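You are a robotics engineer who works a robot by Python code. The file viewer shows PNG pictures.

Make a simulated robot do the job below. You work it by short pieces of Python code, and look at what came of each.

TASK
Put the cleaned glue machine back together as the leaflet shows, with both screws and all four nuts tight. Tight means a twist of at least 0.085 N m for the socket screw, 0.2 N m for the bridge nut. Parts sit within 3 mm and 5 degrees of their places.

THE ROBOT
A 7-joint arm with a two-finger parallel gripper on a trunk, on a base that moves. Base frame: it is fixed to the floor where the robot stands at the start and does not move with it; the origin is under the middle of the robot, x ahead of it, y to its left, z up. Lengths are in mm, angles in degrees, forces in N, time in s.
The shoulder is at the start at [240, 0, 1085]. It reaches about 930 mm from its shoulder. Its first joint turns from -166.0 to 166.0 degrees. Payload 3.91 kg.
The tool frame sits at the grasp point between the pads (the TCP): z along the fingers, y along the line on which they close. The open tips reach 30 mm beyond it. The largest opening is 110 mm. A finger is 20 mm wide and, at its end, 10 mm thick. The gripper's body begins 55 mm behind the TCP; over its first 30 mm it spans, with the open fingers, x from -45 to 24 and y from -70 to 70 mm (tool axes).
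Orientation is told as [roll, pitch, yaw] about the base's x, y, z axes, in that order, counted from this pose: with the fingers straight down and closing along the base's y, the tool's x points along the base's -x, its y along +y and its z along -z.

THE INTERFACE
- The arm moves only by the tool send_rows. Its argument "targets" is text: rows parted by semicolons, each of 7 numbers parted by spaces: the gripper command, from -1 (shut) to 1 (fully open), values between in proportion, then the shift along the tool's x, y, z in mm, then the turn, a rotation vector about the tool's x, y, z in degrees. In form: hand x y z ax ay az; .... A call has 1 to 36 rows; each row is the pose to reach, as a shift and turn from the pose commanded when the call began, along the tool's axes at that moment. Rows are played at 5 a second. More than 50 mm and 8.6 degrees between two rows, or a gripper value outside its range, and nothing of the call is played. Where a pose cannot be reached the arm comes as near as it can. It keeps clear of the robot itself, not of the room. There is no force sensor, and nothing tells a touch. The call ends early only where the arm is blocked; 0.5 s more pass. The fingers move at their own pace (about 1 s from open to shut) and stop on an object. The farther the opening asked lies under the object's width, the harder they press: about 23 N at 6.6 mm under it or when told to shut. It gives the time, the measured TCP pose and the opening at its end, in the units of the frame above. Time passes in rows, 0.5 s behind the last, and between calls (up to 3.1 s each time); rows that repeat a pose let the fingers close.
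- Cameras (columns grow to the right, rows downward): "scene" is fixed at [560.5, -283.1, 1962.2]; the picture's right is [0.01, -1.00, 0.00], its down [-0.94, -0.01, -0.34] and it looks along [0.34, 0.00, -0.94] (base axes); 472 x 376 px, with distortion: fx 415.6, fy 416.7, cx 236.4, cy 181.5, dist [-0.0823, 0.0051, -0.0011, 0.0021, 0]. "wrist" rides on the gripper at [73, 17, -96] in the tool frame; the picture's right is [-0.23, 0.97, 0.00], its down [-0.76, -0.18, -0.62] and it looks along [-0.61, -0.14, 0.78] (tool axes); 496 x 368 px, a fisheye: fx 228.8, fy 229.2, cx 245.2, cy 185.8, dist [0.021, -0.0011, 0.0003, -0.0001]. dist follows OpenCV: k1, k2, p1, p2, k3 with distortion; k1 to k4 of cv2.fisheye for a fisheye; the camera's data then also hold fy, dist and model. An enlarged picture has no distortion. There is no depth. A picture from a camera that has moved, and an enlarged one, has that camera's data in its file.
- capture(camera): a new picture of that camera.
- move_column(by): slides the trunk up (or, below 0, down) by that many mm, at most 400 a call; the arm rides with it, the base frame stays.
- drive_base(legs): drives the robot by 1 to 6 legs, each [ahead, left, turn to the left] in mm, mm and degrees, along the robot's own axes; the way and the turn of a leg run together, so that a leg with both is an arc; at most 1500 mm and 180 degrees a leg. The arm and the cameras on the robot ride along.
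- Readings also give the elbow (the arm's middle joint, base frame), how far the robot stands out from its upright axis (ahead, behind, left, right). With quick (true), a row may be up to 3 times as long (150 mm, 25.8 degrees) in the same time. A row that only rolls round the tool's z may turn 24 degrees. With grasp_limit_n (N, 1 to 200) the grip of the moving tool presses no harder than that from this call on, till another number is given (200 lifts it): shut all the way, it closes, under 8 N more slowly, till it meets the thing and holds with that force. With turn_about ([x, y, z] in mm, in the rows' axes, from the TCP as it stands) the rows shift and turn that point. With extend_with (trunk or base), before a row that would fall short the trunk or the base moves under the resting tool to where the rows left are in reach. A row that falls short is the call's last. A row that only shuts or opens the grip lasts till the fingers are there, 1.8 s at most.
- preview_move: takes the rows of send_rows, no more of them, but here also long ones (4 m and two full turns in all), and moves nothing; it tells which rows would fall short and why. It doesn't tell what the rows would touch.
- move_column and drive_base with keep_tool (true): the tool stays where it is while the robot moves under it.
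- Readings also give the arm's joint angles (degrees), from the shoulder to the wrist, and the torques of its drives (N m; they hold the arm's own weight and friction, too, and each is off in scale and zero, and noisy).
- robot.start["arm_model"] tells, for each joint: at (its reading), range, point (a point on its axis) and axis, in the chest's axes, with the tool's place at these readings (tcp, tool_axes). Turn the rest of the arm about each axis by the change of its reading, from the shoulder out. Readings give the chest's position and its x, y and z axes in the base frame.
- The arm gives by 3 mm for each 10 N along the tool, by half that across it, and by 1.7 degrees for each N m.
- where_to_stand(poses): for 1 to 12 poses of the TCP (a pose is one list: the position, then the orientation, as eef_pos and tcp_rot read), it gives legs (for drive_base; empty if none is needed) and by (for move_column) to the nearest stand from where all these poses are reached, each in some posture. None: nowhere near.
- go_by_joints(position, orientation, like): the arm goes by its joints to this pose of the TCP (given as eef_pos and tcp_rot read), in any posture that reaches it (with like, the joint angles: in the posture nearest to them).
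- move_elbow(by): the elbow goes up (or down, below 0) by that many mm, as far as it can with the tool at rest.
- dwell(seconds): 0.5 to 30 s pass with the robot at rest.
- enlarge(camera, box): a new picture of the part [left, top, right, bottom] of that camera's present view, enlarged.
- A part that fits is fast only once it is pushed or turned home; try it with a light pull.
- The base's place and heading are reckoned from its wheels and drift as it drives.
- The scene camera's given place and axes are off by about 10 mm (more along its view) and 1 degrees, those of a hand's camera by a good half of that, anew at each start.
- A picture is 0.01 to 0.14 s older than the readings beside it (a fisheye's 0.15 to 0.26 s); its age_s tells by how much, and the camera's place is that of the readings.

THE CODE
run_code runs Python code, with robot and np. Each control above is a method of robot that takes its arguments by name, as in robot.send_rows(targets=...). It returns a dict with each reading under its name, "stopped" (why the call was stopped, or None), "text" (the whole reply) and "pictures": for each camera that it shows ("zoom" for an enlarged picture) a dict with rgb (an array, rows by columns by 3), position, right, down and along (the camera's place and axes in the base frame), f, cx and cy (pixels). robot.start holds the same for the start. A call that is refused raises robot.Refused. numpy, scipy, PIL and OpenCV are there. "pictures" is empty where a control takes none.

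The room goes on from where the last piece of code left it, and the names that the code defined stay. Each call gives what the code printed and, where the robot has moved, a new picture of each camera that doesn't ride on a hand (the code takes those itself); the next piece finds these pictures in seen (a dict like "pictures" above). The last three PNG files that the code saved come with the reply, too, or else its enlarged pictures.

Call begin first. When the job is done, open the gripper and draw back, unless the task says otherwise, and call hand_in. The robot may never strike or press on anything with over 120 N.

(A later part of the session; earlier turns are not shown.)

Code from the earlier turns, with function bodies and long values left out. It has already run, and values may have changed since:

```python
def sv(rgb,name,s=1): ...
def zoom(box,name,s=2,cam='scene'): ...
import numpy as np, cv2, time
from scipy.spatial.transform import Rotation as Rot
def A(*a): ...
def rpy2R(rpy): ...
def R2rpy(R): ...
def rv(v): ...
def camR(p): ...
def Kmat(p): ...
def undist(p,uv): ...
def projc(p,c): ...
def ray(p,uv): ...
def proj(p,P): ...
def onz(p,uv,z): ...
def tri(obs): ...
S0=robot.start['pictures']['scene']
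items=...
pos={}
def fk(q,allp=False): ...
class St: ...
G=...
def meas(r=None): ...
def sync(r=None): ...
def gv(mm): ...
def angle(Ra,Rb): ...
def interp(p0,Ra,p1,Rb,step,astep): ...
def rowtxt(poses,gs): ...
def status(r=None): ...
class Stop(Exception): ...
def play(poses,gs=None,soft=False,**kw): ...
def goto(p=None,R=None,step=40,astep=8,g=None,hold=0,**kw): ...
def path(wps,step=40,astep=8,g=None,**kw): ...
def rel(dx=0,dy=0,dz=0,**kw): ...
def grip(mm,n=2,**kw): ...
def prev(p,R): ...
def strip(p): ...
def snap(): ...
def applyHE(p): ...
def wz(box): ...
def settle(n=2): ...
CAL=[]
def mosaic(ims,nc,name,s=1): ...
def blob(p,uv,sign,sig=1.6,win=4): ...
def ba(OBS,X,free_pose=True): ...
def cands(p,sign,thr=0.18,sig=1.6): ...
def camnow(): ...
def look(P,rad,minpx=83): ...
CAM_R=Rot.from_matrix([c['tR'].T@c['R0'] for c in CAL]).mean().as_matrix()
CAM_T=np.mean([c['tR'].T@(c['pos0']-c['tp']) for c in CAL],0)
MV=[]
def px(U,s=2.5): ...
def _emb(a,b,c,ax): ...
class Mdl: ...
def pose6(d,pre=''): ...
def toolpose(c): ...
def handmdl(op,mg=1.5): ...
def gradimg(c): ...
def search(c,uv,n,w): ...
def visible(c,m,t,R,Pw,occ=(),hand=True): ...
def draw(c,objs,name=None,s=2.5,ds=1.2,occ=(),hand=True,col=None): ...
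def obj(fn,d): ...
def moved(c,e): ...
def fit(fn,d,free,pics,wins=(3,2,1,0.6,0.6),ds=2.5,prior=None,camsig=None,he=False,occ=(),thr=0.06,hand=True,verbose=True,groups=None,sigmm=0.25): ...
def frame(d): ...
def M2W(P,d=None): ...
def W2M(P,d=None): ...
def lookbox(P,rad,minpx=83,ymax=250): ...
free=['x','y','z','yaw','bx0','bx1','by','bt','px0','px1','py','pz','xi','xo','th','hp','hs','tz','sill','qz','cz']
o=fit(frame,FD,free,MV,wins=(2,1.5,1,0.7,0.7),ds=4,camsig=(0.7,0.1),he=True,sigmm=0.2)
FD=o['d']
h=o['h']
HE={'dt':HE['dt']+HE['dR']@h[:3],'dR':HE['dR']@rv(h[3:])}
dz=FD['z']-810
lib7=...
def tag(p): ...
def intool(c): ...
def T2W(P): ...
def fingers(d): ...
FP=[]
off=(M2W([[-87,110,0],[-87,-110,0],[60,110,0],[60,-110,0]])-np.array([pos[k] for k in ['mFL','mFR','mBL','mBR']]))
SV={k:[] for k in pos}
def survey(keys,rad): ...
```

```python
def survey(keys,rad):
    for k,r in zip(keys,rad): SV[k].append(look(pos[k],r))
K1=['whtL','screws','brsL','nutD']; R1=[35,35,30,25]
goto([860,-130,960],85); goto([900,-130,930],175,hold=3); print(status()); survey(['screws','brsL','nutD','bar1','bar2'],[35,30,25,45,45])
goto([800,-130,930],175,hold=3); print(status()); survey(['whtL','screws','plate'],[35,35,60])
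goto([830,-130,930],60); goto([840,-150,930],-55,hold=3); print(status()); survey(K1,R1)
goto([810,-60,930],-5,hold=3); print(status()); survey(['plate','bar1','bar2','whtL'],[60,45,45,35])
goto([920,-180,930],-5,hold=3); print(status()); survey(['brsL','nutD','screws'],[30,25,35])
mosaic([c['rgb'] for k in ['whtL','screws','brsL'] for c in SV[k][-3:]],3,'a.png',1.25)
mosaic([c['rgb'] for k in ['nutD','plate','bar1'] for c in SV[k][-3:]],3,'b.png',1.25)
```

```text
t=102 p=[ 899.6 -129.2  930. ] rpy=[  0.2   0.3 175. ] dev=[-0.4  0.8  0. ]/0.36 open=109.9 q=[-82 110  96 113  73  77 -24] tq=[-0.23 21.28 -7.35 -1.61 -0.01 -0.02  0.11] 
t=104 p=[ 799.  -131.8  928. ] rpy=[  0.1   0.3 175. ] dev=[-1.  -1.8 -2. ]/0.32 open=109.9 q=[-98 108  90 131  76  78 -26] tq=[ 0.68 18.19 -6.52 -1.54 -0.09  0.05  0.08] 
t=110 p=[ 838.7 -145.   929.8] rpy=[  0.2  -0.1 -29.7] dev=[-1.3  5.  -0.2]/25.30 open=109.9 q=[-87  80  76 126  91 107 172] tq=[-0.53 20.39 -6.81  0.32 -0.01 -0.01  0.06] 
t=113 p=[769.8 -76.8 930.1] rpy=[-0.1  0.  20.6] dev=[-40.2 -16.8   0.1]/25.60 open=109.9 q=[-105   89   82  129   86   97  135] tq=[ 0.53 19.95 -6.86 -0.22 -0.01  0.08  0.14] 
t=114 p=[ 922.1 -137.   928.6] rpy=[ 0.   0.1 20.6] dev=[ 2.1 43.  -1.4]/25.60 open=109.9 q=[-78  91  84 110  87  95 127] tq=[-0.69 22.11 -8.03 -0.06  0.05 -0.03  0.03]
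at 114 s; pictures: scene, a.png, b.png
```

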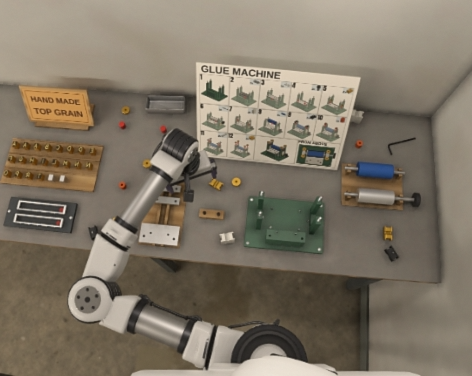

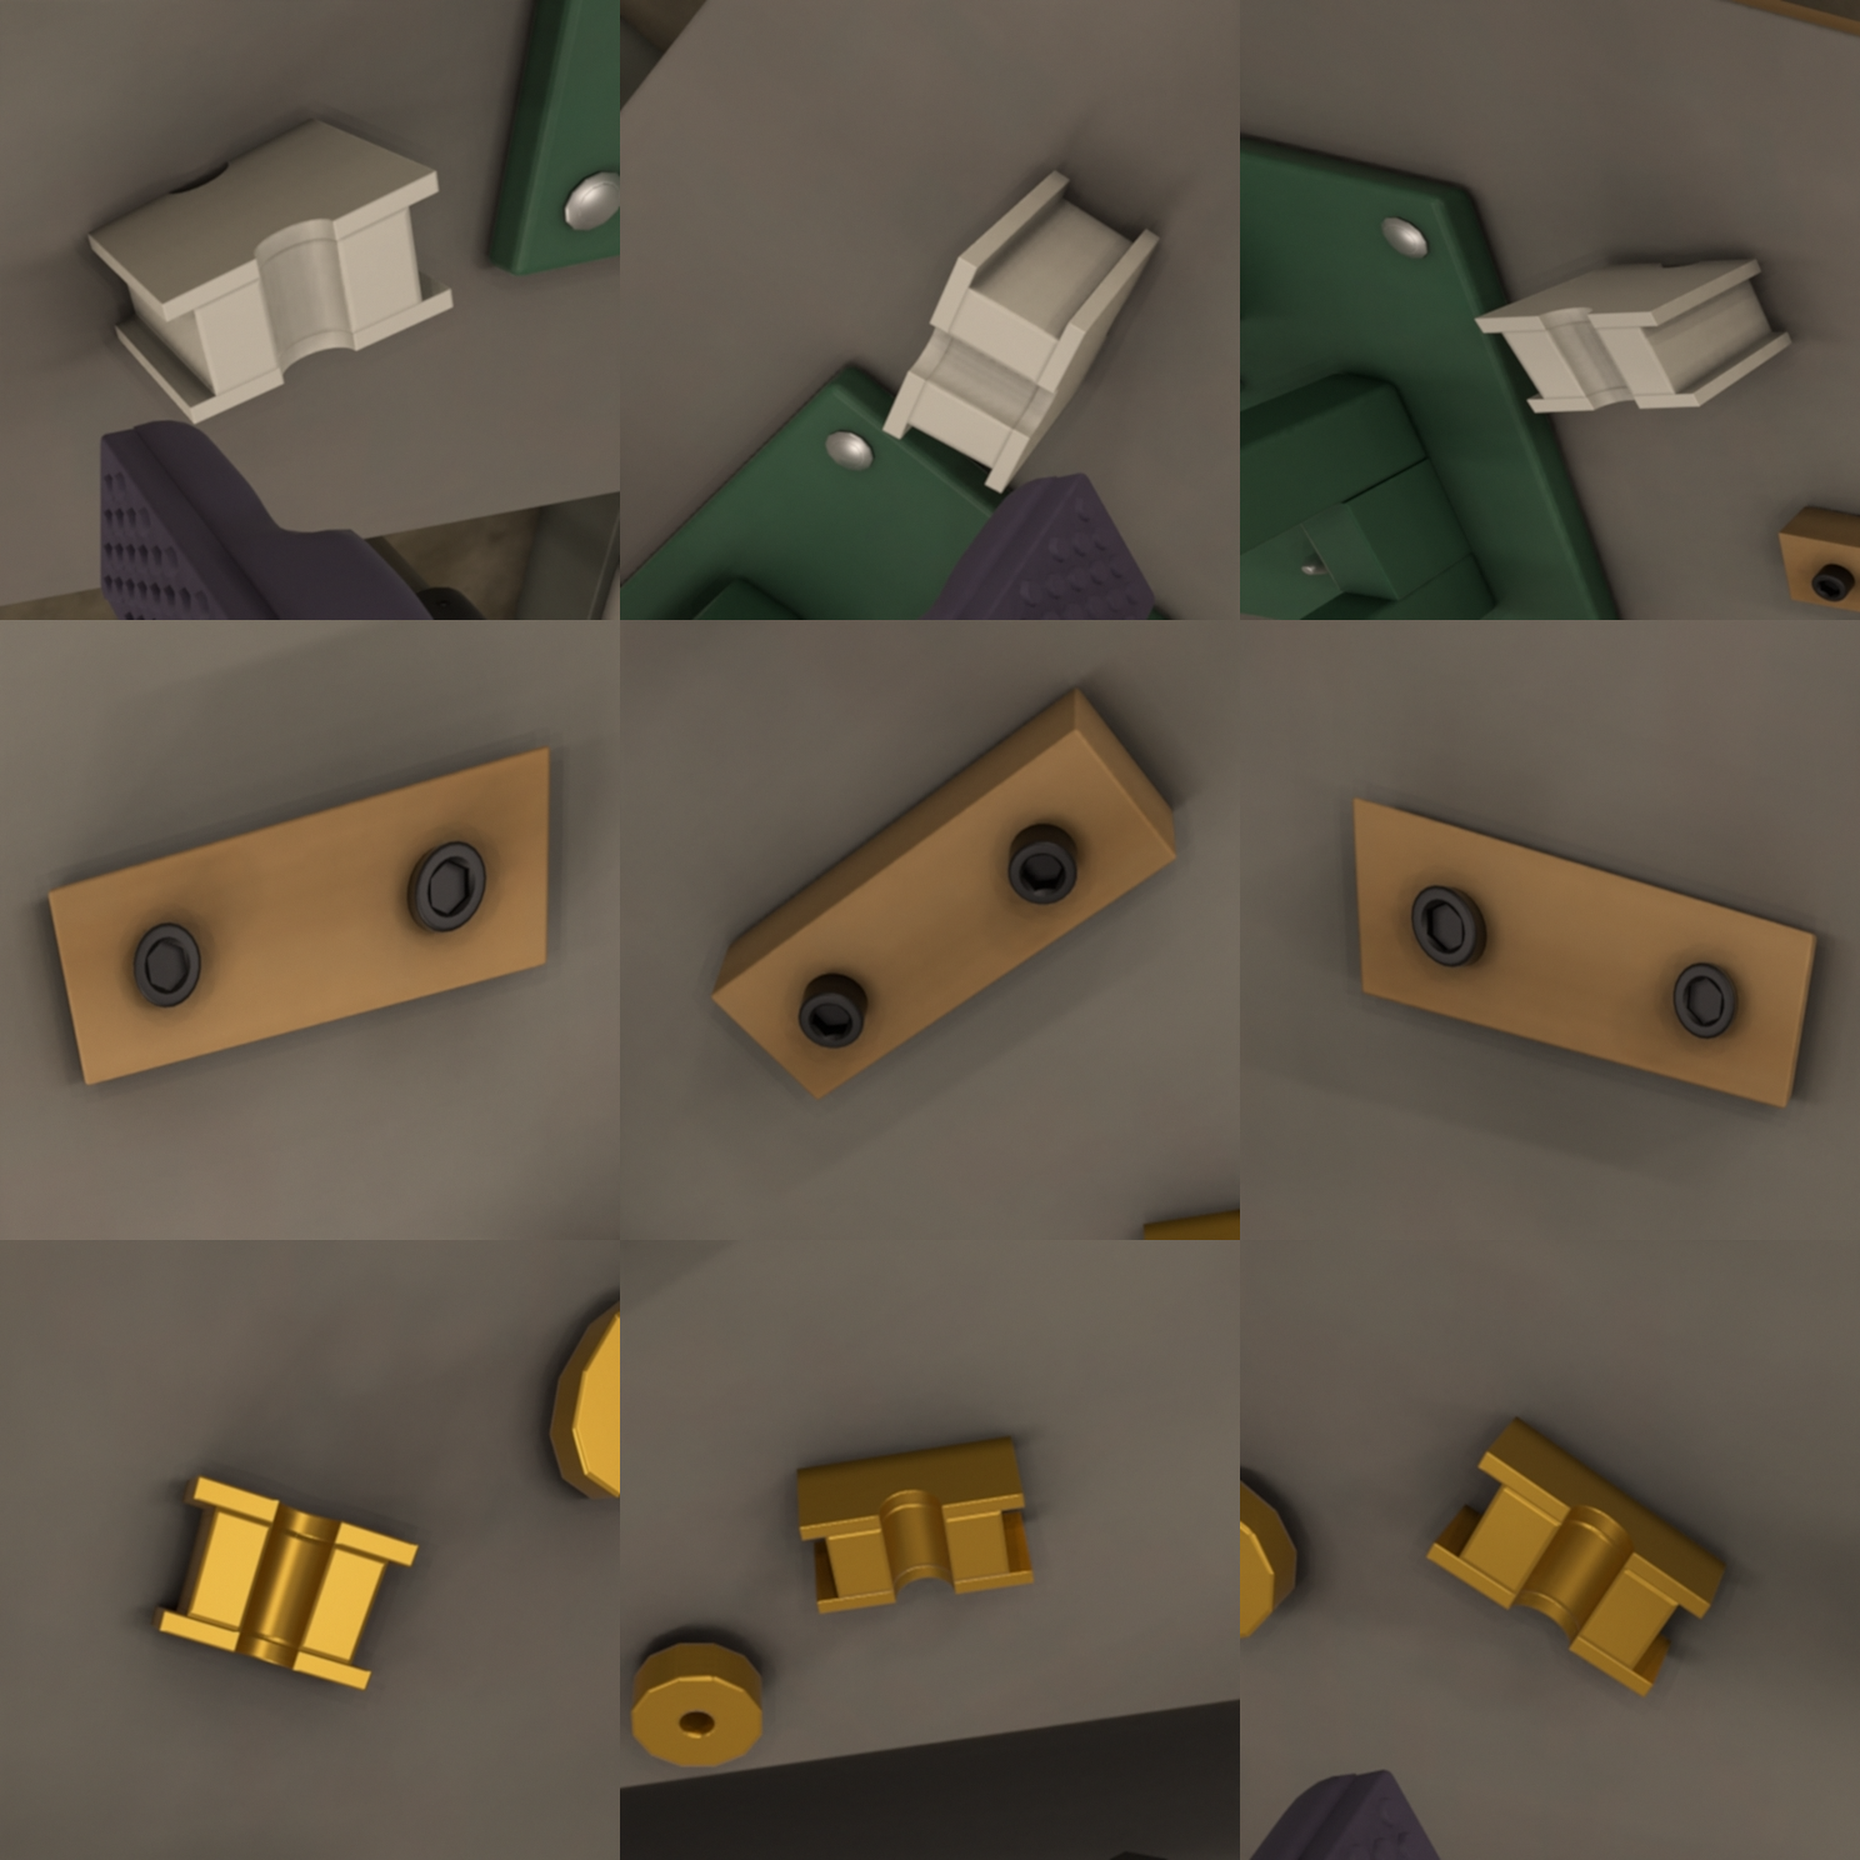

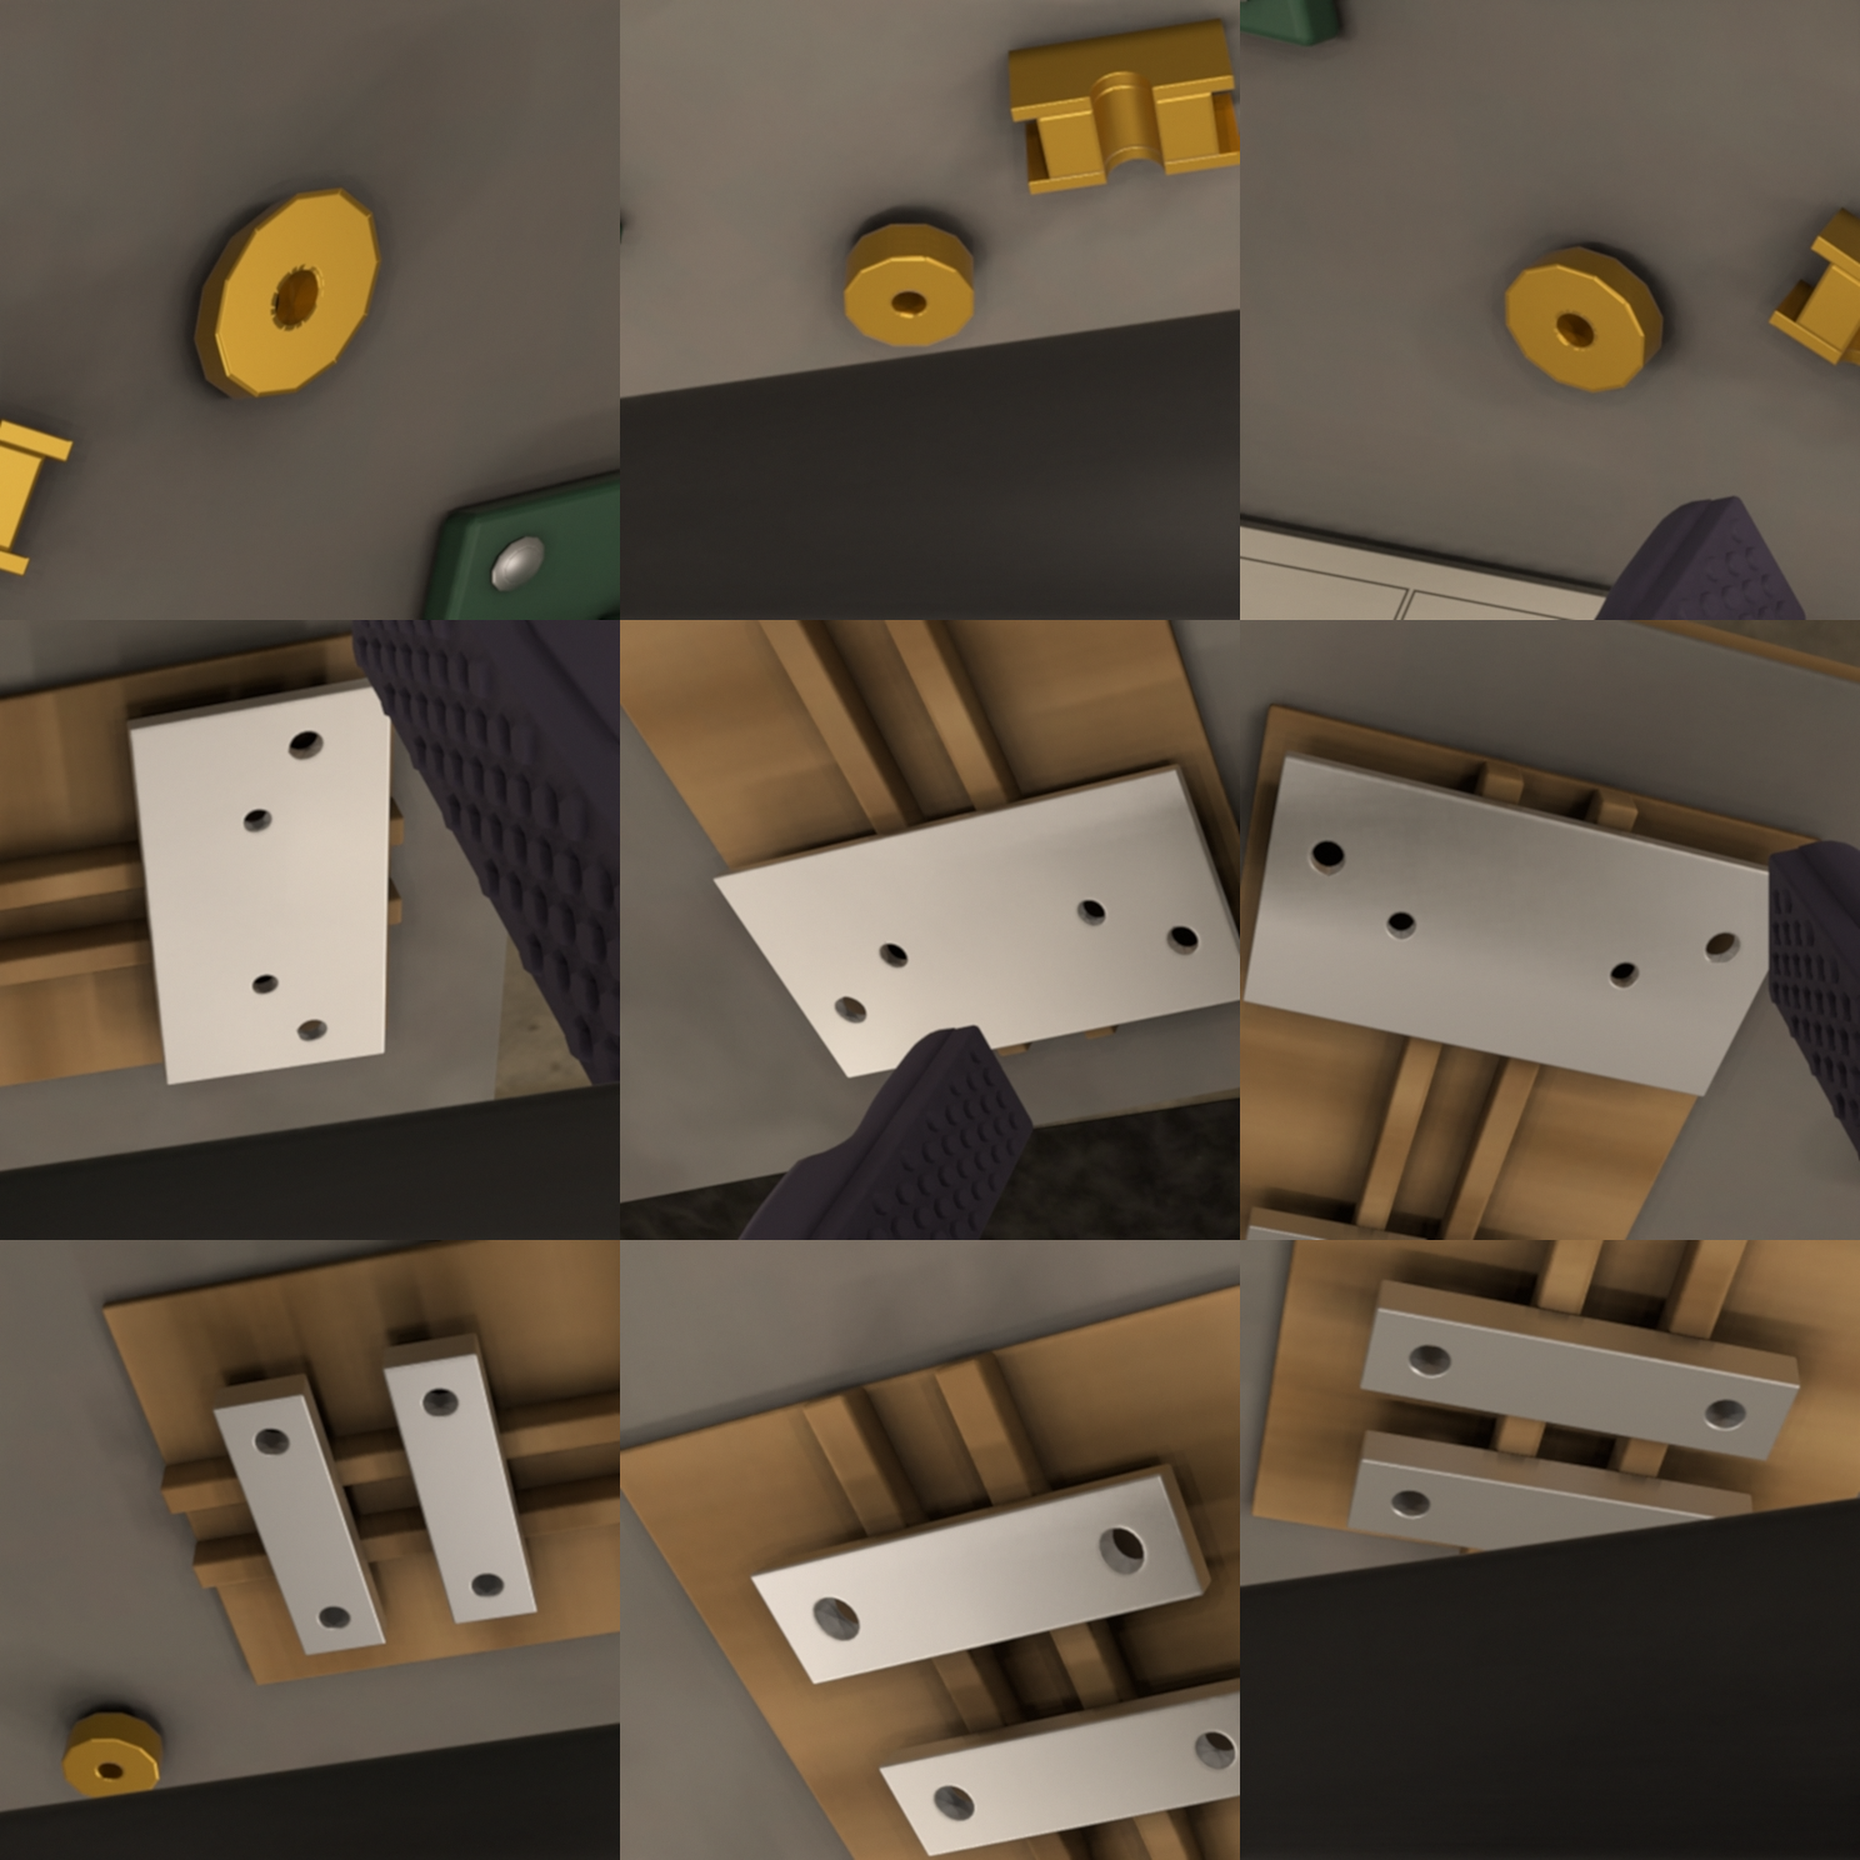

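```python
for p,R,r in G.log[-6:]:
    if angle(R,rpy2R(r['tcp_rot']))>3: print(r['text']); print(r.keys()); break
lib8=r'''
def play(poses,gs=None,soft=False,tol=(5,2.5),**kw):
    if gs is None: gs=[G.g]*len(poses)
    i=0
    while i<len(poses):
        j=i+1
        while j<len(poses) and j-i<36 and angle(G.R,poses[j][1])<170 and not (j>i+1 and angle(G.R,poses[j-1][1])>150): j+=1
        r=robot.send_rows(targets=rowtxt(poses[i:j],gs[i:j]),**kw); G.r=r
        G.p,G.R=poses[j-1][0].copy(),poses[j-1][1].copy(); G.g=gs[j-1]
        G.log.append((G.p.copy(),G.R.copy(),{k:v for k,v in r.items() if k!='pictures'}))
        p,R=meas(); short=('short' in r['text']); far=np.linalg.norm(p-G.p)>tol[0] or angle(R,G.R)>tol[1]
        if r['stopped'] or short or far:
            print('PROBLEM',r['stopped'],status(),'|',[l for l in r['text'].split('\n') if l.split(':')[0] not in ('t','eef_pos','tcp_rot','opening','joint angles','joint torques','elbow','robot x, y, heading','stands out','chest position','chest axes','trunk travel left (down, up)')])
            if r['stopped'] or short: sync()
            if soft: return r
            raise Stop(str(r['stopped']))
        i=j
    return r
def lin(p=None,R=None,**kw):
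    """previewed goto"""
    p=G.p if p is None else np.array(p,float)
    if R is None: R=G.R
    t=prev(p,R)
    if 'every row is in reach' not in t: raise Stop(t)
    return goto(p,R,**kw)
def notch(w,r,zc,sgn,n=8):
    # arc of a round groove, from -x to +x; sgn=-1: groove hangs below zc
    return [( -w*np.cos(t), zc+sgn*r*np.sin(t)) for t in np.linspace(0,np.pi,n+1)]
def block(d):
    m=Mdl(); h=d['h']; L=d['L']/2; l=d['l']/2; W=d['W']/2; w=d['w']/2
    def prof(a):
        bot=[(-a,0)]+(notch(d['gb'],d['db'],0,1) if d['db']>0 else [])+[(a,0)]
        top=[(a,h)]+(notch(d['gt'],d['dt'],h,-1)[::-1] if d['dt']>0 else [])+[(-a,h)]
        sh=[1]+([1]+[0]*7+[1] if d['db']>0 else [])+[1,1]+([1]+[0]*7+[1] if d['dt']>0 else [])+[1]
        return bot+top,sh
    p,sh=prof(L)
    m.prism(p,'y',-W,-w,sh,ends=(1,0)); m.prism(p,'y',w,W,sh,ends=(0,1))
    p,sh=prof(l); sh[0]=sh[-1]=1; m.prism(p,'y',-w,w,sh,ends=(0,0))
    for a in (1,-1):
        for b in (1,-1):
            m.line((a*L,b*w,0),(a*L,b*w,h)); m.line((a*L,b*w,h),(a*l,b*w,h))
    if d.get('ph',0)>0: m.cyl(0,0,d['pr'],h,h+d['ph']-1.5,ends=(0,0)); m.circ(0,0,h+d['ph'],d['pt'])
    return m
def nut(d):
    m=Mdl(); t=np.arange(12)*np.pi/6+np.pi/12; R=d['D']/2/np.cos(np.pi/12)
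    m.prism(np.c_[R*np.cos(t),R*np.sin(t)],'z',0,d['h']); m.circ(0,0,d['h'],d['r']); return m
def platem(d):
    m=Mdl(); m.box(d['x0'],d['x1'],-d['Y'],d['Y'],-d['t'],0)
    for s in (1,-1): m.circ(-64,s*43,0,d['r1']); m.circ(-53,s*25,0,d['r2'])
    return m
def bar(d):
    m=Mdl(); m.box(-d['L']/2,d['L']/2,-d['W']/2,d['W']/2,-d['t'],0)
    for s in (1,-1): m.circ(s*d['xs'],0,0,d['r'])
    return m
def holder(d):
    m=Mdl(); m.box(-d['W']/2,d['W']/2,-d['L']/2,d['L']/2,-d['t'],0)
    for s in (1,-1): m.cyl(d['sx%d'%(s>0)],d['sy%d'%(s>0)],d['r'],0,d['hh'],ends=(0,1))
    return m
def sheet(pics,objs,name,nc=3,s=1.25,**kw): mosaic([draw(c,objs,None,s,**kw) for c in pics],nc,name)
'''
exec(lib8); open('lib8.py','w').write(lib8)
sync()
def mp(U,cell,s=1.25): return (np.array(U,float)-A(cell[0]*620,cell[1]*620)+0.5)/s-0.5
W_=SV['whtL']; print(len(W_),len(SV['brsL']),len(SV['screws']))
for a,b in [((213,397),(133+30,872-0)),((270,495),(263,817)),]:
    pass
# white top corners: view0 <-> view2 (yaw175)
for a,b in [((213,397),(452,307)),((270,495),(436,171)),((431,380),(162,306)),((385,288),(193,424))]:
    print(tri([(W_[0],mp(a,(0,0))),(W_[2],mp(b,(0,0)))]))
print(onz(W_[2],mp((89,235),(0,0)),802),onz(W_[2],mp((317,119),(0,0)),802))
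B_=SV['brsL']
for a,b in [((1440,278),(365,1689)),((1418,357),(417,1546)),((1592,391),(200,1476)),((1622,308),(160,1629))]:
    print(tri([(B_[0],mp(a,(2,0))),(B_[2],mp(b,(0,2)))]))
```

```text
t: 110.5
eef_pos: [838.7, -145.0, 929.8]
tcp_rot: [0.2, -0.1, -29.7]
opening: 109.9
joint angles: [-87.4, 79.5, 76.2, 125.8, 90.9, 107.2, 172.5]
joint torques: [-0.53, 20.39, -6.81, 0.32, -0.01, -0.01, 0.06]
elbow: [540.9, 33.5, 1030.2]
out of reach, approached as far as the arm can: row 13 (row 13: joint 7 at its end (1 is at the shoulder); short by 3.0 mm and 10.0 degrees)
joints allow a turn about the tool's z of: [0.0, -340.0]
trunk travel left (down, up): [-600.0, 82.0]
robot x, y, heading: [252.9, -319.2, -0.2]
stands out: [637.0, 340.0, 426.0, 340.0]
chest position: [390.3, -320.9, 1085.9]
chest axes: [[1.0, -0.0015, 0.0002], [0.0015, 1.0, 0.0001], [-0.0002, -0.0001, 1.0]]
dict_keys(['stopped', 'text', 't', 'eef_pos', 'tcp_rot', 'opening', 'joint angles', 'joint torques', 'elbow', 'out of reach, approached as far as the arm can', "joints allow a turn about the tool's z of", 'trunk travel left (down, up)', 'robot x, y, heading', 'stands out', 'chest position', 'chest axes'])
5 5 6
(array([ 780.61, -252.47,  841.94]), array([0.22, 0.22]))
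(array([ 800.68, -249.16,  841.24]), array([0.21, 0.21]))
(array([ 792.57, -209.49,  841.06]), array([2.45, 2.45]))
(array([ 775.45, -211.9 ,  846.54]), array([1.94, 1.94]))
[ 794.23 -211.38  802.  ] [ 801.1  -249.12  802.  ]
(array([ 931.49, -208.03,  817.96]), array([0.66, 0.66]))
(array([ 948.6 , -217.9 ,  816.59]), array([0.04, 0.04]))
(array([ 967.78, -185.4 ,  816.17]), array([0.34, 0.34]))
(array([ 950.35, -175.23,  815.82]), array([0.03, 0.03]))
at 114 s; pictures: none, as the robot has not moved
```

```python
PT={}
cs=(0.4,0.08)
d=dict(x=787.5,y=-231,z=802,yaw=99.7,h=39.5,L=38.5,l=30,W=20.5,w=14.5,gb=5,db=5,gt=5,dt=5)
o=fit(block,d,['x','y','z','yaw','h','L','W'],SV['whtL'],wins=(3,2,1.5,1),camsig=cs,ds=1.5)
o=fit(block,o['d'],list(d),SV['whtL'],wins=(1.5,1,.6,.6),camsig=cs,ds=1.5,sigmm=.15); PT['whtL']=o['d']; ims=[draw(c,[obj(block,o['d'])],None,1.25) for c in o['cams'][1:4]]
d=dict(x=949.6,y=-196.6,z=802,yaw=59.5,h=15,L=38.5,l=30,W=20.5,w=14.5,gb=5,db=0,gt=5,dt=5)
o=fit(block,d,['x','y','z','yaw','h','L','W'],SV['brsL'],wins=(3,2,1.5,1),camsig=cs,ds=1.5)
o=fit(block,o['d'],[k for k in d if k not in('gb','db')],SV['brsL'],wins=(1.5,1,.6,.6),camsig=cs,ds=1.5,sigmm=.15); PT['brsL']=o['d']; ims+=[draw(c,[obj(block,o['d'])],None,1.25) for c in o['cams'][2:5]]
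N_=SV['nutD']; P,e=tri([(N_[1],mp((297,297),(0,0))),(N_[2],mp((909,302),(1,0))),(N_[3],mp((1575,330),(2,0)))]); print(P,e)
best=None
for yw in (0,10,20):
    d=dict(x=P[0],y=P[1],z=802,yaw=yw,h=P[2]-802,D=26,r=3.2)
    o=fit(nut,d,list(d),N_,wins=(2,1.5,1,.6),camsig=cs,ds=1.5,sigmm=.15)
    if best is None or o['inl']>best['inl']: best=o
o=best; PT['nutD']=o['d']; ims+=[draw(c,[obj(nut,o['d'])],None,1.25) for c in o['cams'][1:4]]
mosaic(ims,3,'a.png')
Q=SV['plate']
hR,e=tri([(Q[0],mp((306,745),(0,1))),(Q[1],mp((1183,940),(1,1))),(Q[2],mp((1327,857),(2,1)))]); print(hR,e)
hL,e=tri([(Q[0],mp((312,1029),(0,1))),(Q[1],mp((851,1010),(1,1))),(Q[2],mp((1723,947),(2,1)))]); print(hL,e)
Q=SV['bar1']
for U in [((272,1441),(1123,1550),(1411,1503)),((440,1401),(1215,1749),(1430,1360)),((487,1585),(954,1803),(1725,1414))]:
    print(tri([(Q[i],mp(U[i],(i,2))) for i in range(3)]))
Q=SV['screws'][-3:]
for U in [((450,886),(833,1019),(1443,926)),((167,965),(1043,873),(1706,1001)),((548,747),(818,1098),(1364,991)),((49,892),(1176,856),(1786,1107))]:
    print(tri([(Q[i],mp(U[i],(i,1))) for i in range(3)]))
```

```text
x=786.94(0.20) y=-231.44(0.23) z=801.73(0.47) yaw=100.47(0.06) h=41.52(0.17) L=37.93(0.09) W=20.56(0.04) | med 0.06 inl 0.91 n [155, 222, 277, 281, 291]
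x=786.87(0.20) y=-231.92(0.25) z=799.92(0.58) yaw=100.45(0.05) h=41.85(0.14) L=38.13(0.09) l=30.23(0.08) W=20.72(0.05) w=14.74(0.04) gb=5.21(0.14) db=5.22(0.33) gt=5.32(0.02) dt=5.30(0.15) | med 0.04 inl 0.95 n [151, 215, 282, 285, 295]
x=949.15(0.27) y=-196.17(0.22) z=800.61(0.51) yaw=59.26(0.09) h=15.63(0.13) L=37.75(0.09) W=20.54(0.06) | med 0.09 inl 0.90 n [216, 216, 146, 190, 190]
x=949.51(0.30) y=-196.23(0.22) z=799.72(0.60) yaw=59.27(0.07) h=15.71(0.09) L=37.91(0.09) l=30.11(0.08) W=20.65(0.06) w=14.74(0.08) gt=5.32(0.03) dt=5.42(0.13) | med 0.06 inl 0.92 n [206, 208, 121, 185, 185]
[ 956.61 -255.24  813.5 ] [0.77 0.14 0.77]
x=956.88(0.39) y=-255.34(0.41) z=799.59(0.77) yaw=-1.43(0.28) h=13.41(0.12) D=24.37(0.09) r=3.25(0.04) | med 0.17 inl 0.61 n [138, 131, 56, 145]
x=956.80(0.39) y=-255.26(0.41) z=799.69(0.76) yaw=16.12(0.29) h=13.41(0.11) D=24.63(0.09) r=3.26(0.04) | med 0.14 inl 0.67 n [142, 136, 57, 143]
x=956.87(0.39) y=-255.25(0.41) z=799.66(0.76) yaw=18.22(0.29) h=13.38(0.11) D=24.63(0.09) r=3.25(0.04) | med 0.12 inl 0.68 n [145, 124, 58, 150]
[784.85 -81.75 816.34] [0.52 0.49 0.52]
[792.45   4.17 816.09] [0.42 0.29 0.35]
(array([931.92, -81.79, 820.07]), array([0.31, 0.21, 0.43]))
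(array([894.29, -81.16, 820.  ]), array([0.19, 0.35, 0.48]))
(array([899.6 , -27.42, 820.37]), array([0.31, 0.34, 0.62]))
(array([ 857.05, -206.01,  819.22]), array([0.39, 0.18, 0.56]))
(array([ 860.51, -165.5 ,  820.15]), array([0.5 , 0.42, 0.84]))
(array([ 867.46, -221.8 ,  813.41]), array([0.45, 0.36, 0.75]))
(array([ 873.61, -151.73,  813.91]), array([0.44, 0.4 , 0.75]))
at 114 s; pictures: a.png
```

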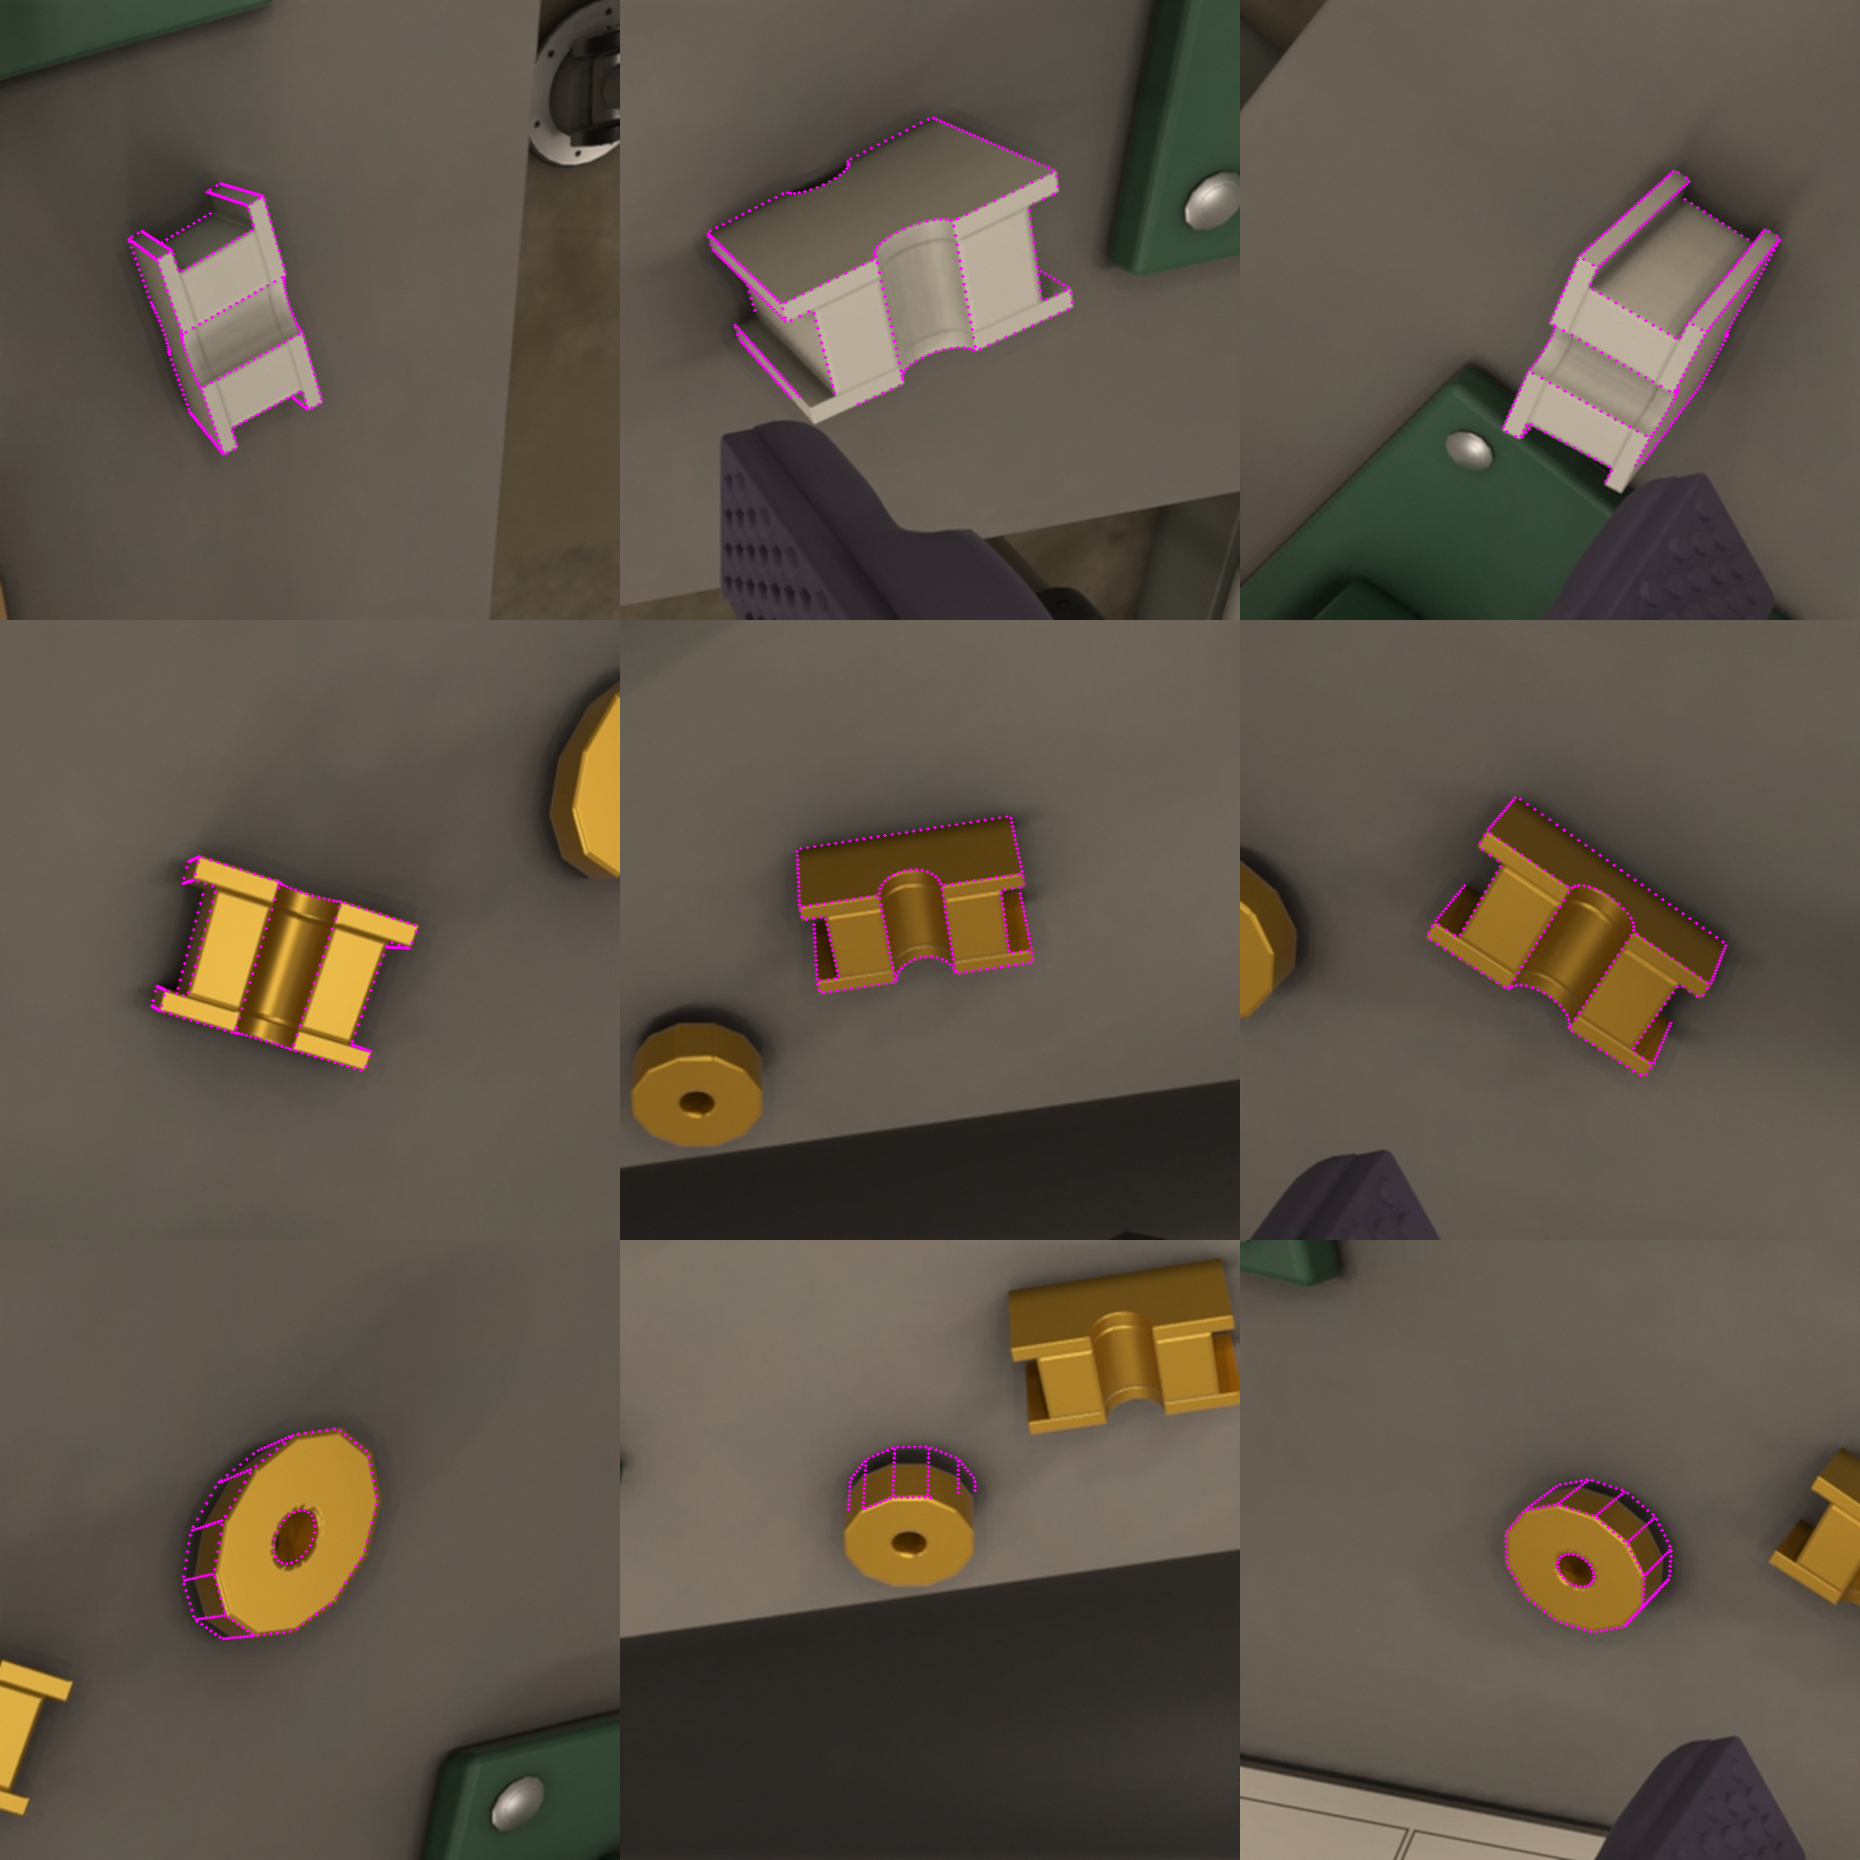

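```python
ZT=800.0
yw=np.degrees(np.arctan2(*(hL-hR)[[1,0]]))-90; c0=(hL+hR)/2+rv([0,0,yw])@A(64,0,0)
d=dict(x=c0[0],y=c0[1],z=816.2,yaw=yw,x0=-78,x1=-26,Y=52,t=4,r1=3.3,r2=2.7)
o=fit(platem,d,list(d),SV['plate'],wins=(4,3,2,1,.6),camsig=cs,ds=2,sigmm=.15); PT['plate']=o['d']; ims=[draw(c,[obj(platem,o['d'])],None,1.25) for c in o['cams']]
d=dict(x=896.95,y=-54.3,z=820.2,yaw=84.4,L=74,W=18,t=6,xs=27,r=3.5)
o=fit(bar,d,list(d),SV['bar1']+SV['bar2'],wins=(2,1.5,1,.6),camsig=cs,ds=2,sigmm=.15); PT['bar2']=o['d']
d=dict(o['d']); d.update(x=934.4,y=-54.9)
o=fit(bar,d,['x','y','z','yaw'],SV['bar1']+SV['bar2'],wins=(2,1.5,1,.6),camsig=cs,ds=2,sigmm=.15); PT['bar1']=o['d']
ims+=[draw(c,[obj(bar,PT['bar1']),obj(bar,PT['bar2'])],None,1.25) for c in o['cams'][:3]]
d=dict(x=858.8,y=-185.8,z=813.7,yaw=-5,W=24,L=70,t=13.7,sx0=0,sx1=0,sy0=-20.3,sy1=20.3,r=5,hh=6)
o=fit(holder,d,list(d),SV['screws'],wins=(2,1.5,1,.6),camsig=cs,ds=1.5,sigmm=.15); PT['holder']=o['d']
ims+=[draw(c,[obj(holder,o['d'])],None,1.25) for c in o['cams'][2:5]]
mosaic(ims,3,'a.png')
def nut(d):
    m=Mdl(); t=np.arange(12)*np.pi/6+np.pi/12; R=d['D']/2/np.cos(np.pi/12)
    m.prism(np.c_[R*np.cos(t),R*np.sin(t)],'z',-d['t'],0,sharp=[0]*12); m.circ(0,0,0,d['r']); return m
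for yw in (0,10,20):
    d=dict(x=956.8,y=-255.3,z=813,yaw=yw,t=8.5,D=24.6,r=3.25)
    o=fit(nut,d,list(d),SV['nutD'],wins=(1.5,1,.6,.6),camsig=cs,ds=1.5,sigmm=.15)
PT['nutD']=o['d']
```

```text
x=852.61(0.27) y=-45.21(0.29) z=816.89(0.37) yaw=-5.10(0.05) x0=-81.95(0.05) x1=-27.22(0.06) Y=55.04(0.07) t=0.03(0.06) r1=3.45(0.04) r2=2.88(0.04) | med 0.05 inl 0.87 n [194, 236, 253]
x=896.73(0.29) y=-54.11(0.34) z=819.90(0.50) yaw=84.42(0.06) L=75.83(0.15) W=19.78(0.04) t=0.03(0.04) xs=27.04(0.06) r=3.62(0.03) | med 0.05 inl 0.96 n [200, 161, 160, 200, 160]
x=934.31(0.31) y=-54.83(0.27) z=819.87(0.34) yaw=84.85(0.07) | med 0.06 inl 0.93 n [198, 197, 15, 164, 15]
x=858.37(0.18) y=-185.49(0.19) z=815.35(0.51) yaw=-5.11(0.04) W=23.89(0.05) L=69.97(0.14) t=15.61(0.13) sx0=0.06(0.03) sx1=0.06(0.03) sy0=-20.17(0.05) sy1=19.94(0.05) r=4.83(0.02) hh=5.91(0.09) | med 0.05 inl 0.89 n [217, 243, 185, 162, 243, 216]
x=956.64(0.39) y=-255.20(0.41) z=813.55(0.73) yaw=-9.43(0.56) t=9.12(0.11) D=24.72(0.09) r=3.28(0.03) | med 0.08 inl 0.86 n [91, 82, 27, 92]
x=956.60(0.39) y=-255.16(0.41) z=813.66(0.72) yaw=17.92(0.51) t=9.15(0.10) D=24.71(0.09) r=3.28(0.03) | med 0.05 inl 0.93 n [91, 82, 27, 88]
x=956.60(0.38) y=-255.15(0.41) z=813.68(0.72) yaw=17.98(0.49) t=9.13(0.10) D=24.72(0.09) r=3.28(0.03) | med 0.05 inl 0.95 n [91, 80, 26, 92]
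at 114 s; pictures: a.png
```

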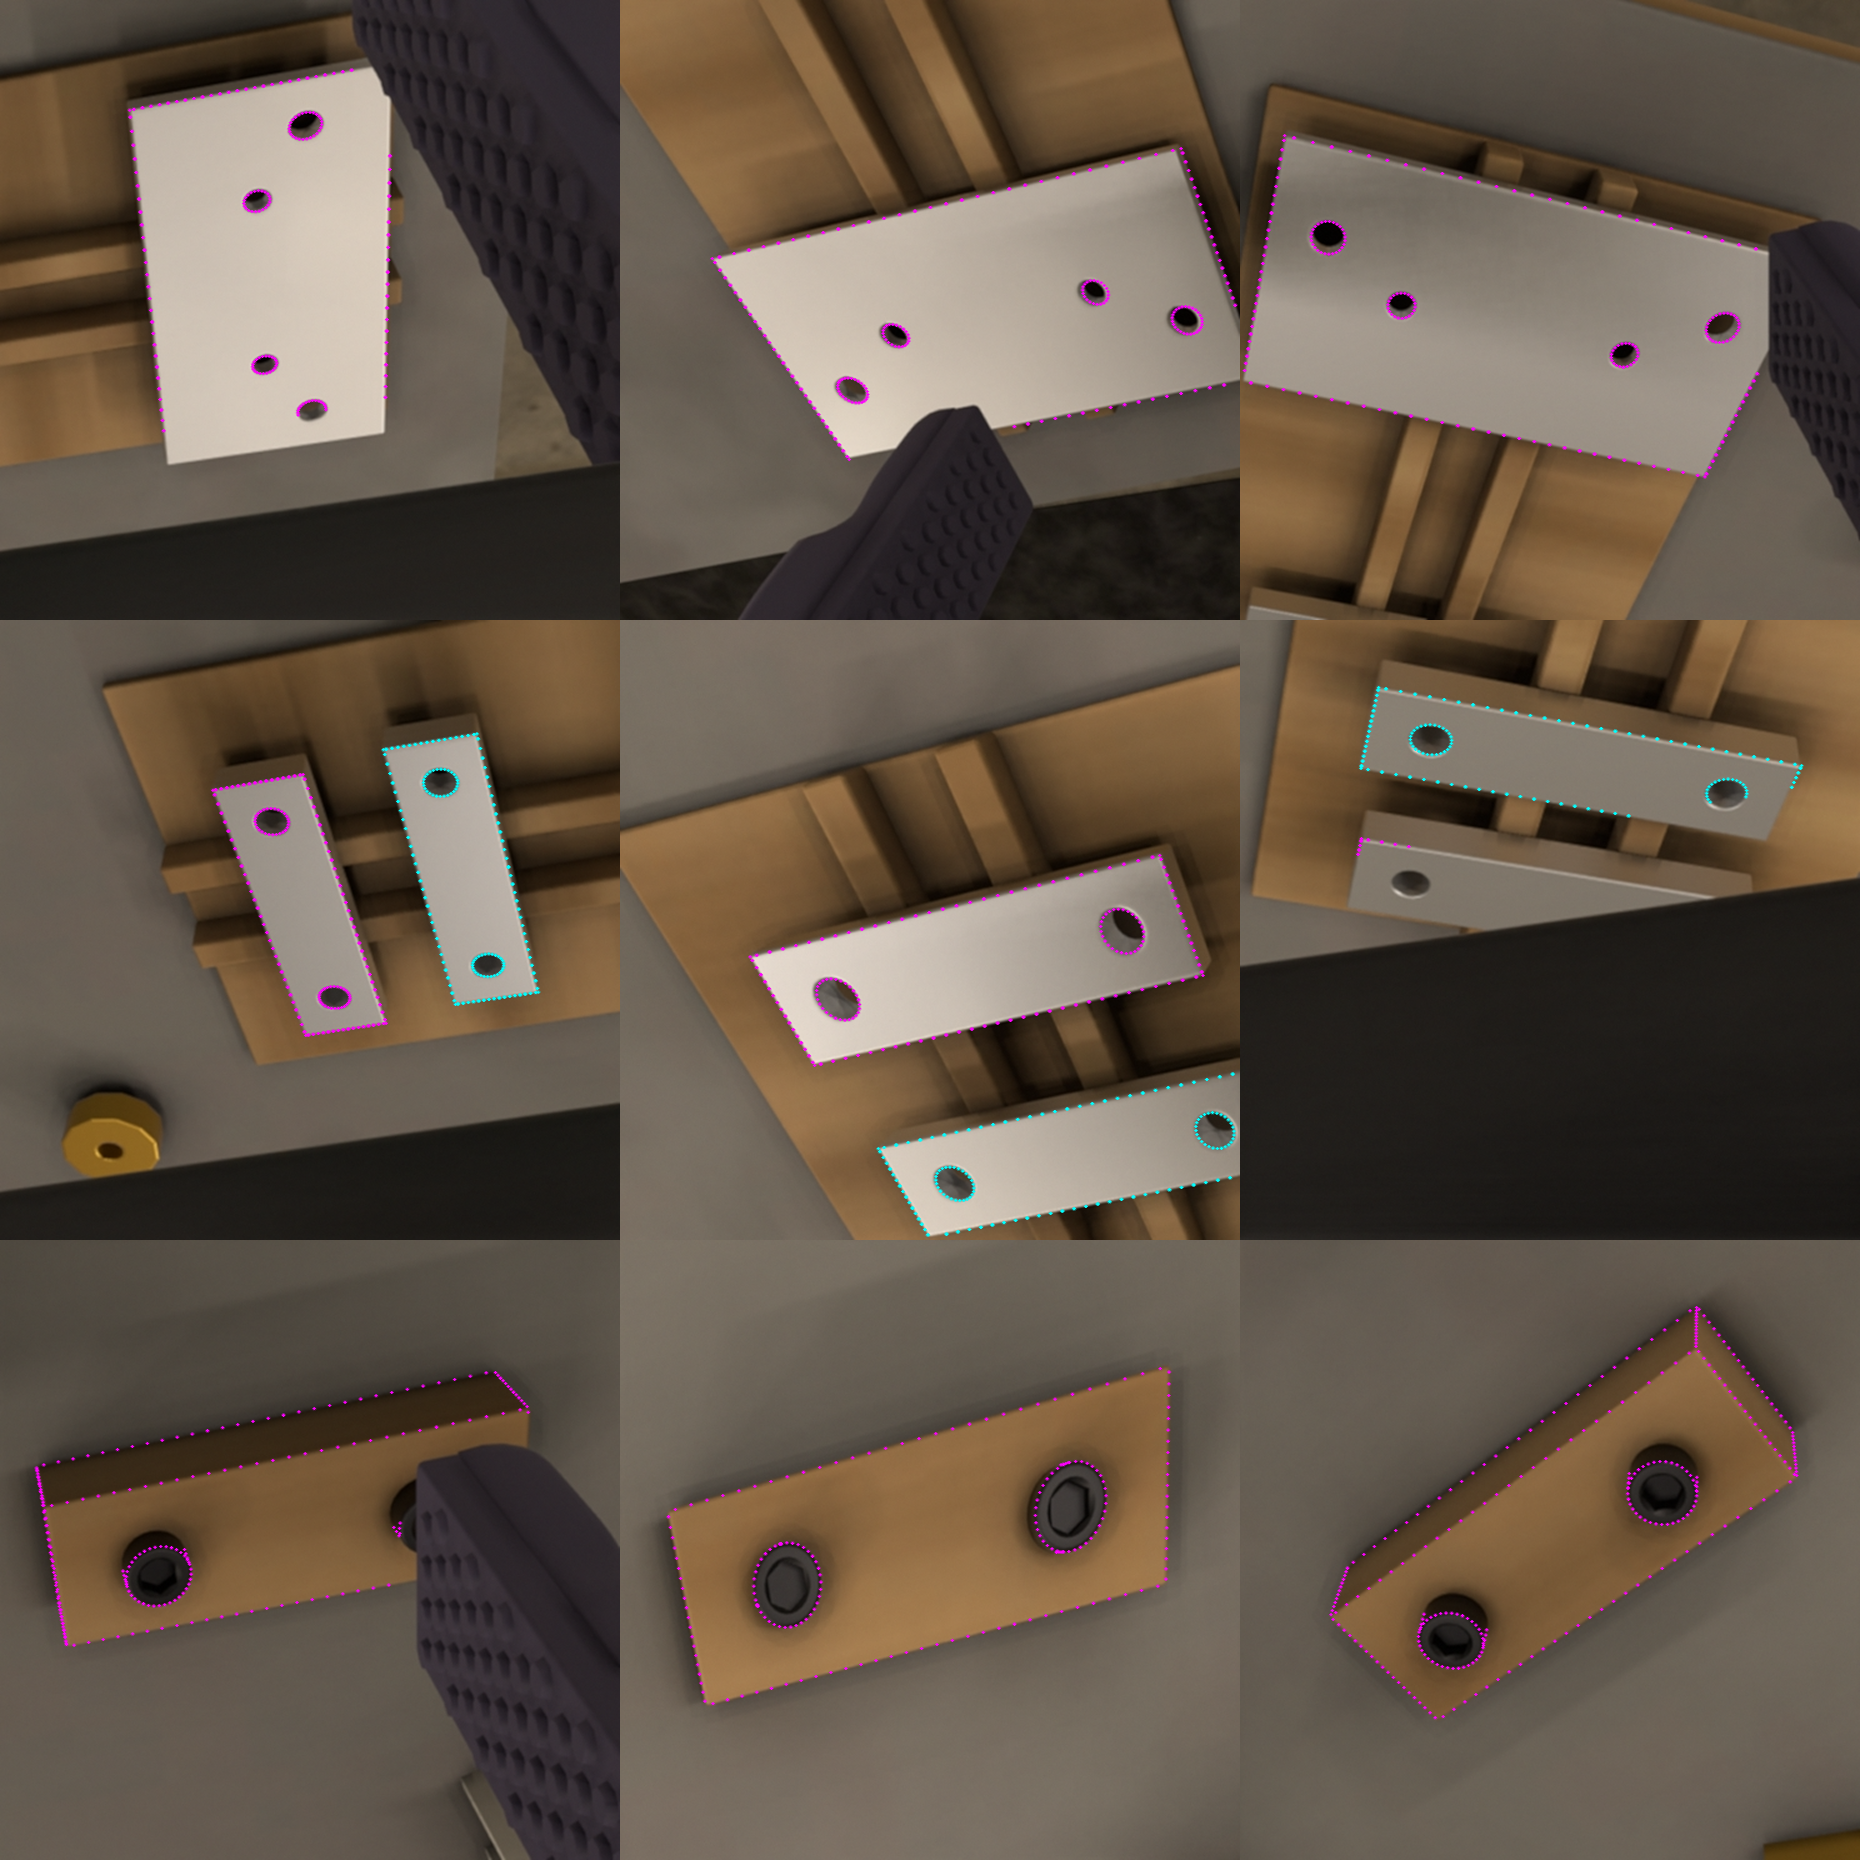

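```python
PT['plate']['t']=3; PT['bar1']['t']=6; PT['bar2']['t']=6
lin([920,-100,1000],0); lin([1010,0,1000],[0,-15,0],hold=3); print(status())
w=snap(); sv(w['rgb'],'a.png',2)
survey(['tray','nutA','nutB','sprL'],[85,30,25,25])
mosaic([SV[k][-1]['rgb'] for k in ['tray','nutA','nutB','sprL']],2,'b.png',1.5)
```

```text
t=117 p=[1010.7   -1.9 1001.7] rpy=[  0.1 -15.    0.1] dev=[ 0.7 -1.9  1.7]/0.16 open=109.9 q=[-77  93  77  86  91  88 170] tq=[-0.08 27.05 -7.78  0.23  0.13 -0.23  0.  ]
at 117 s; pictures: scene, a.png, b.png
```

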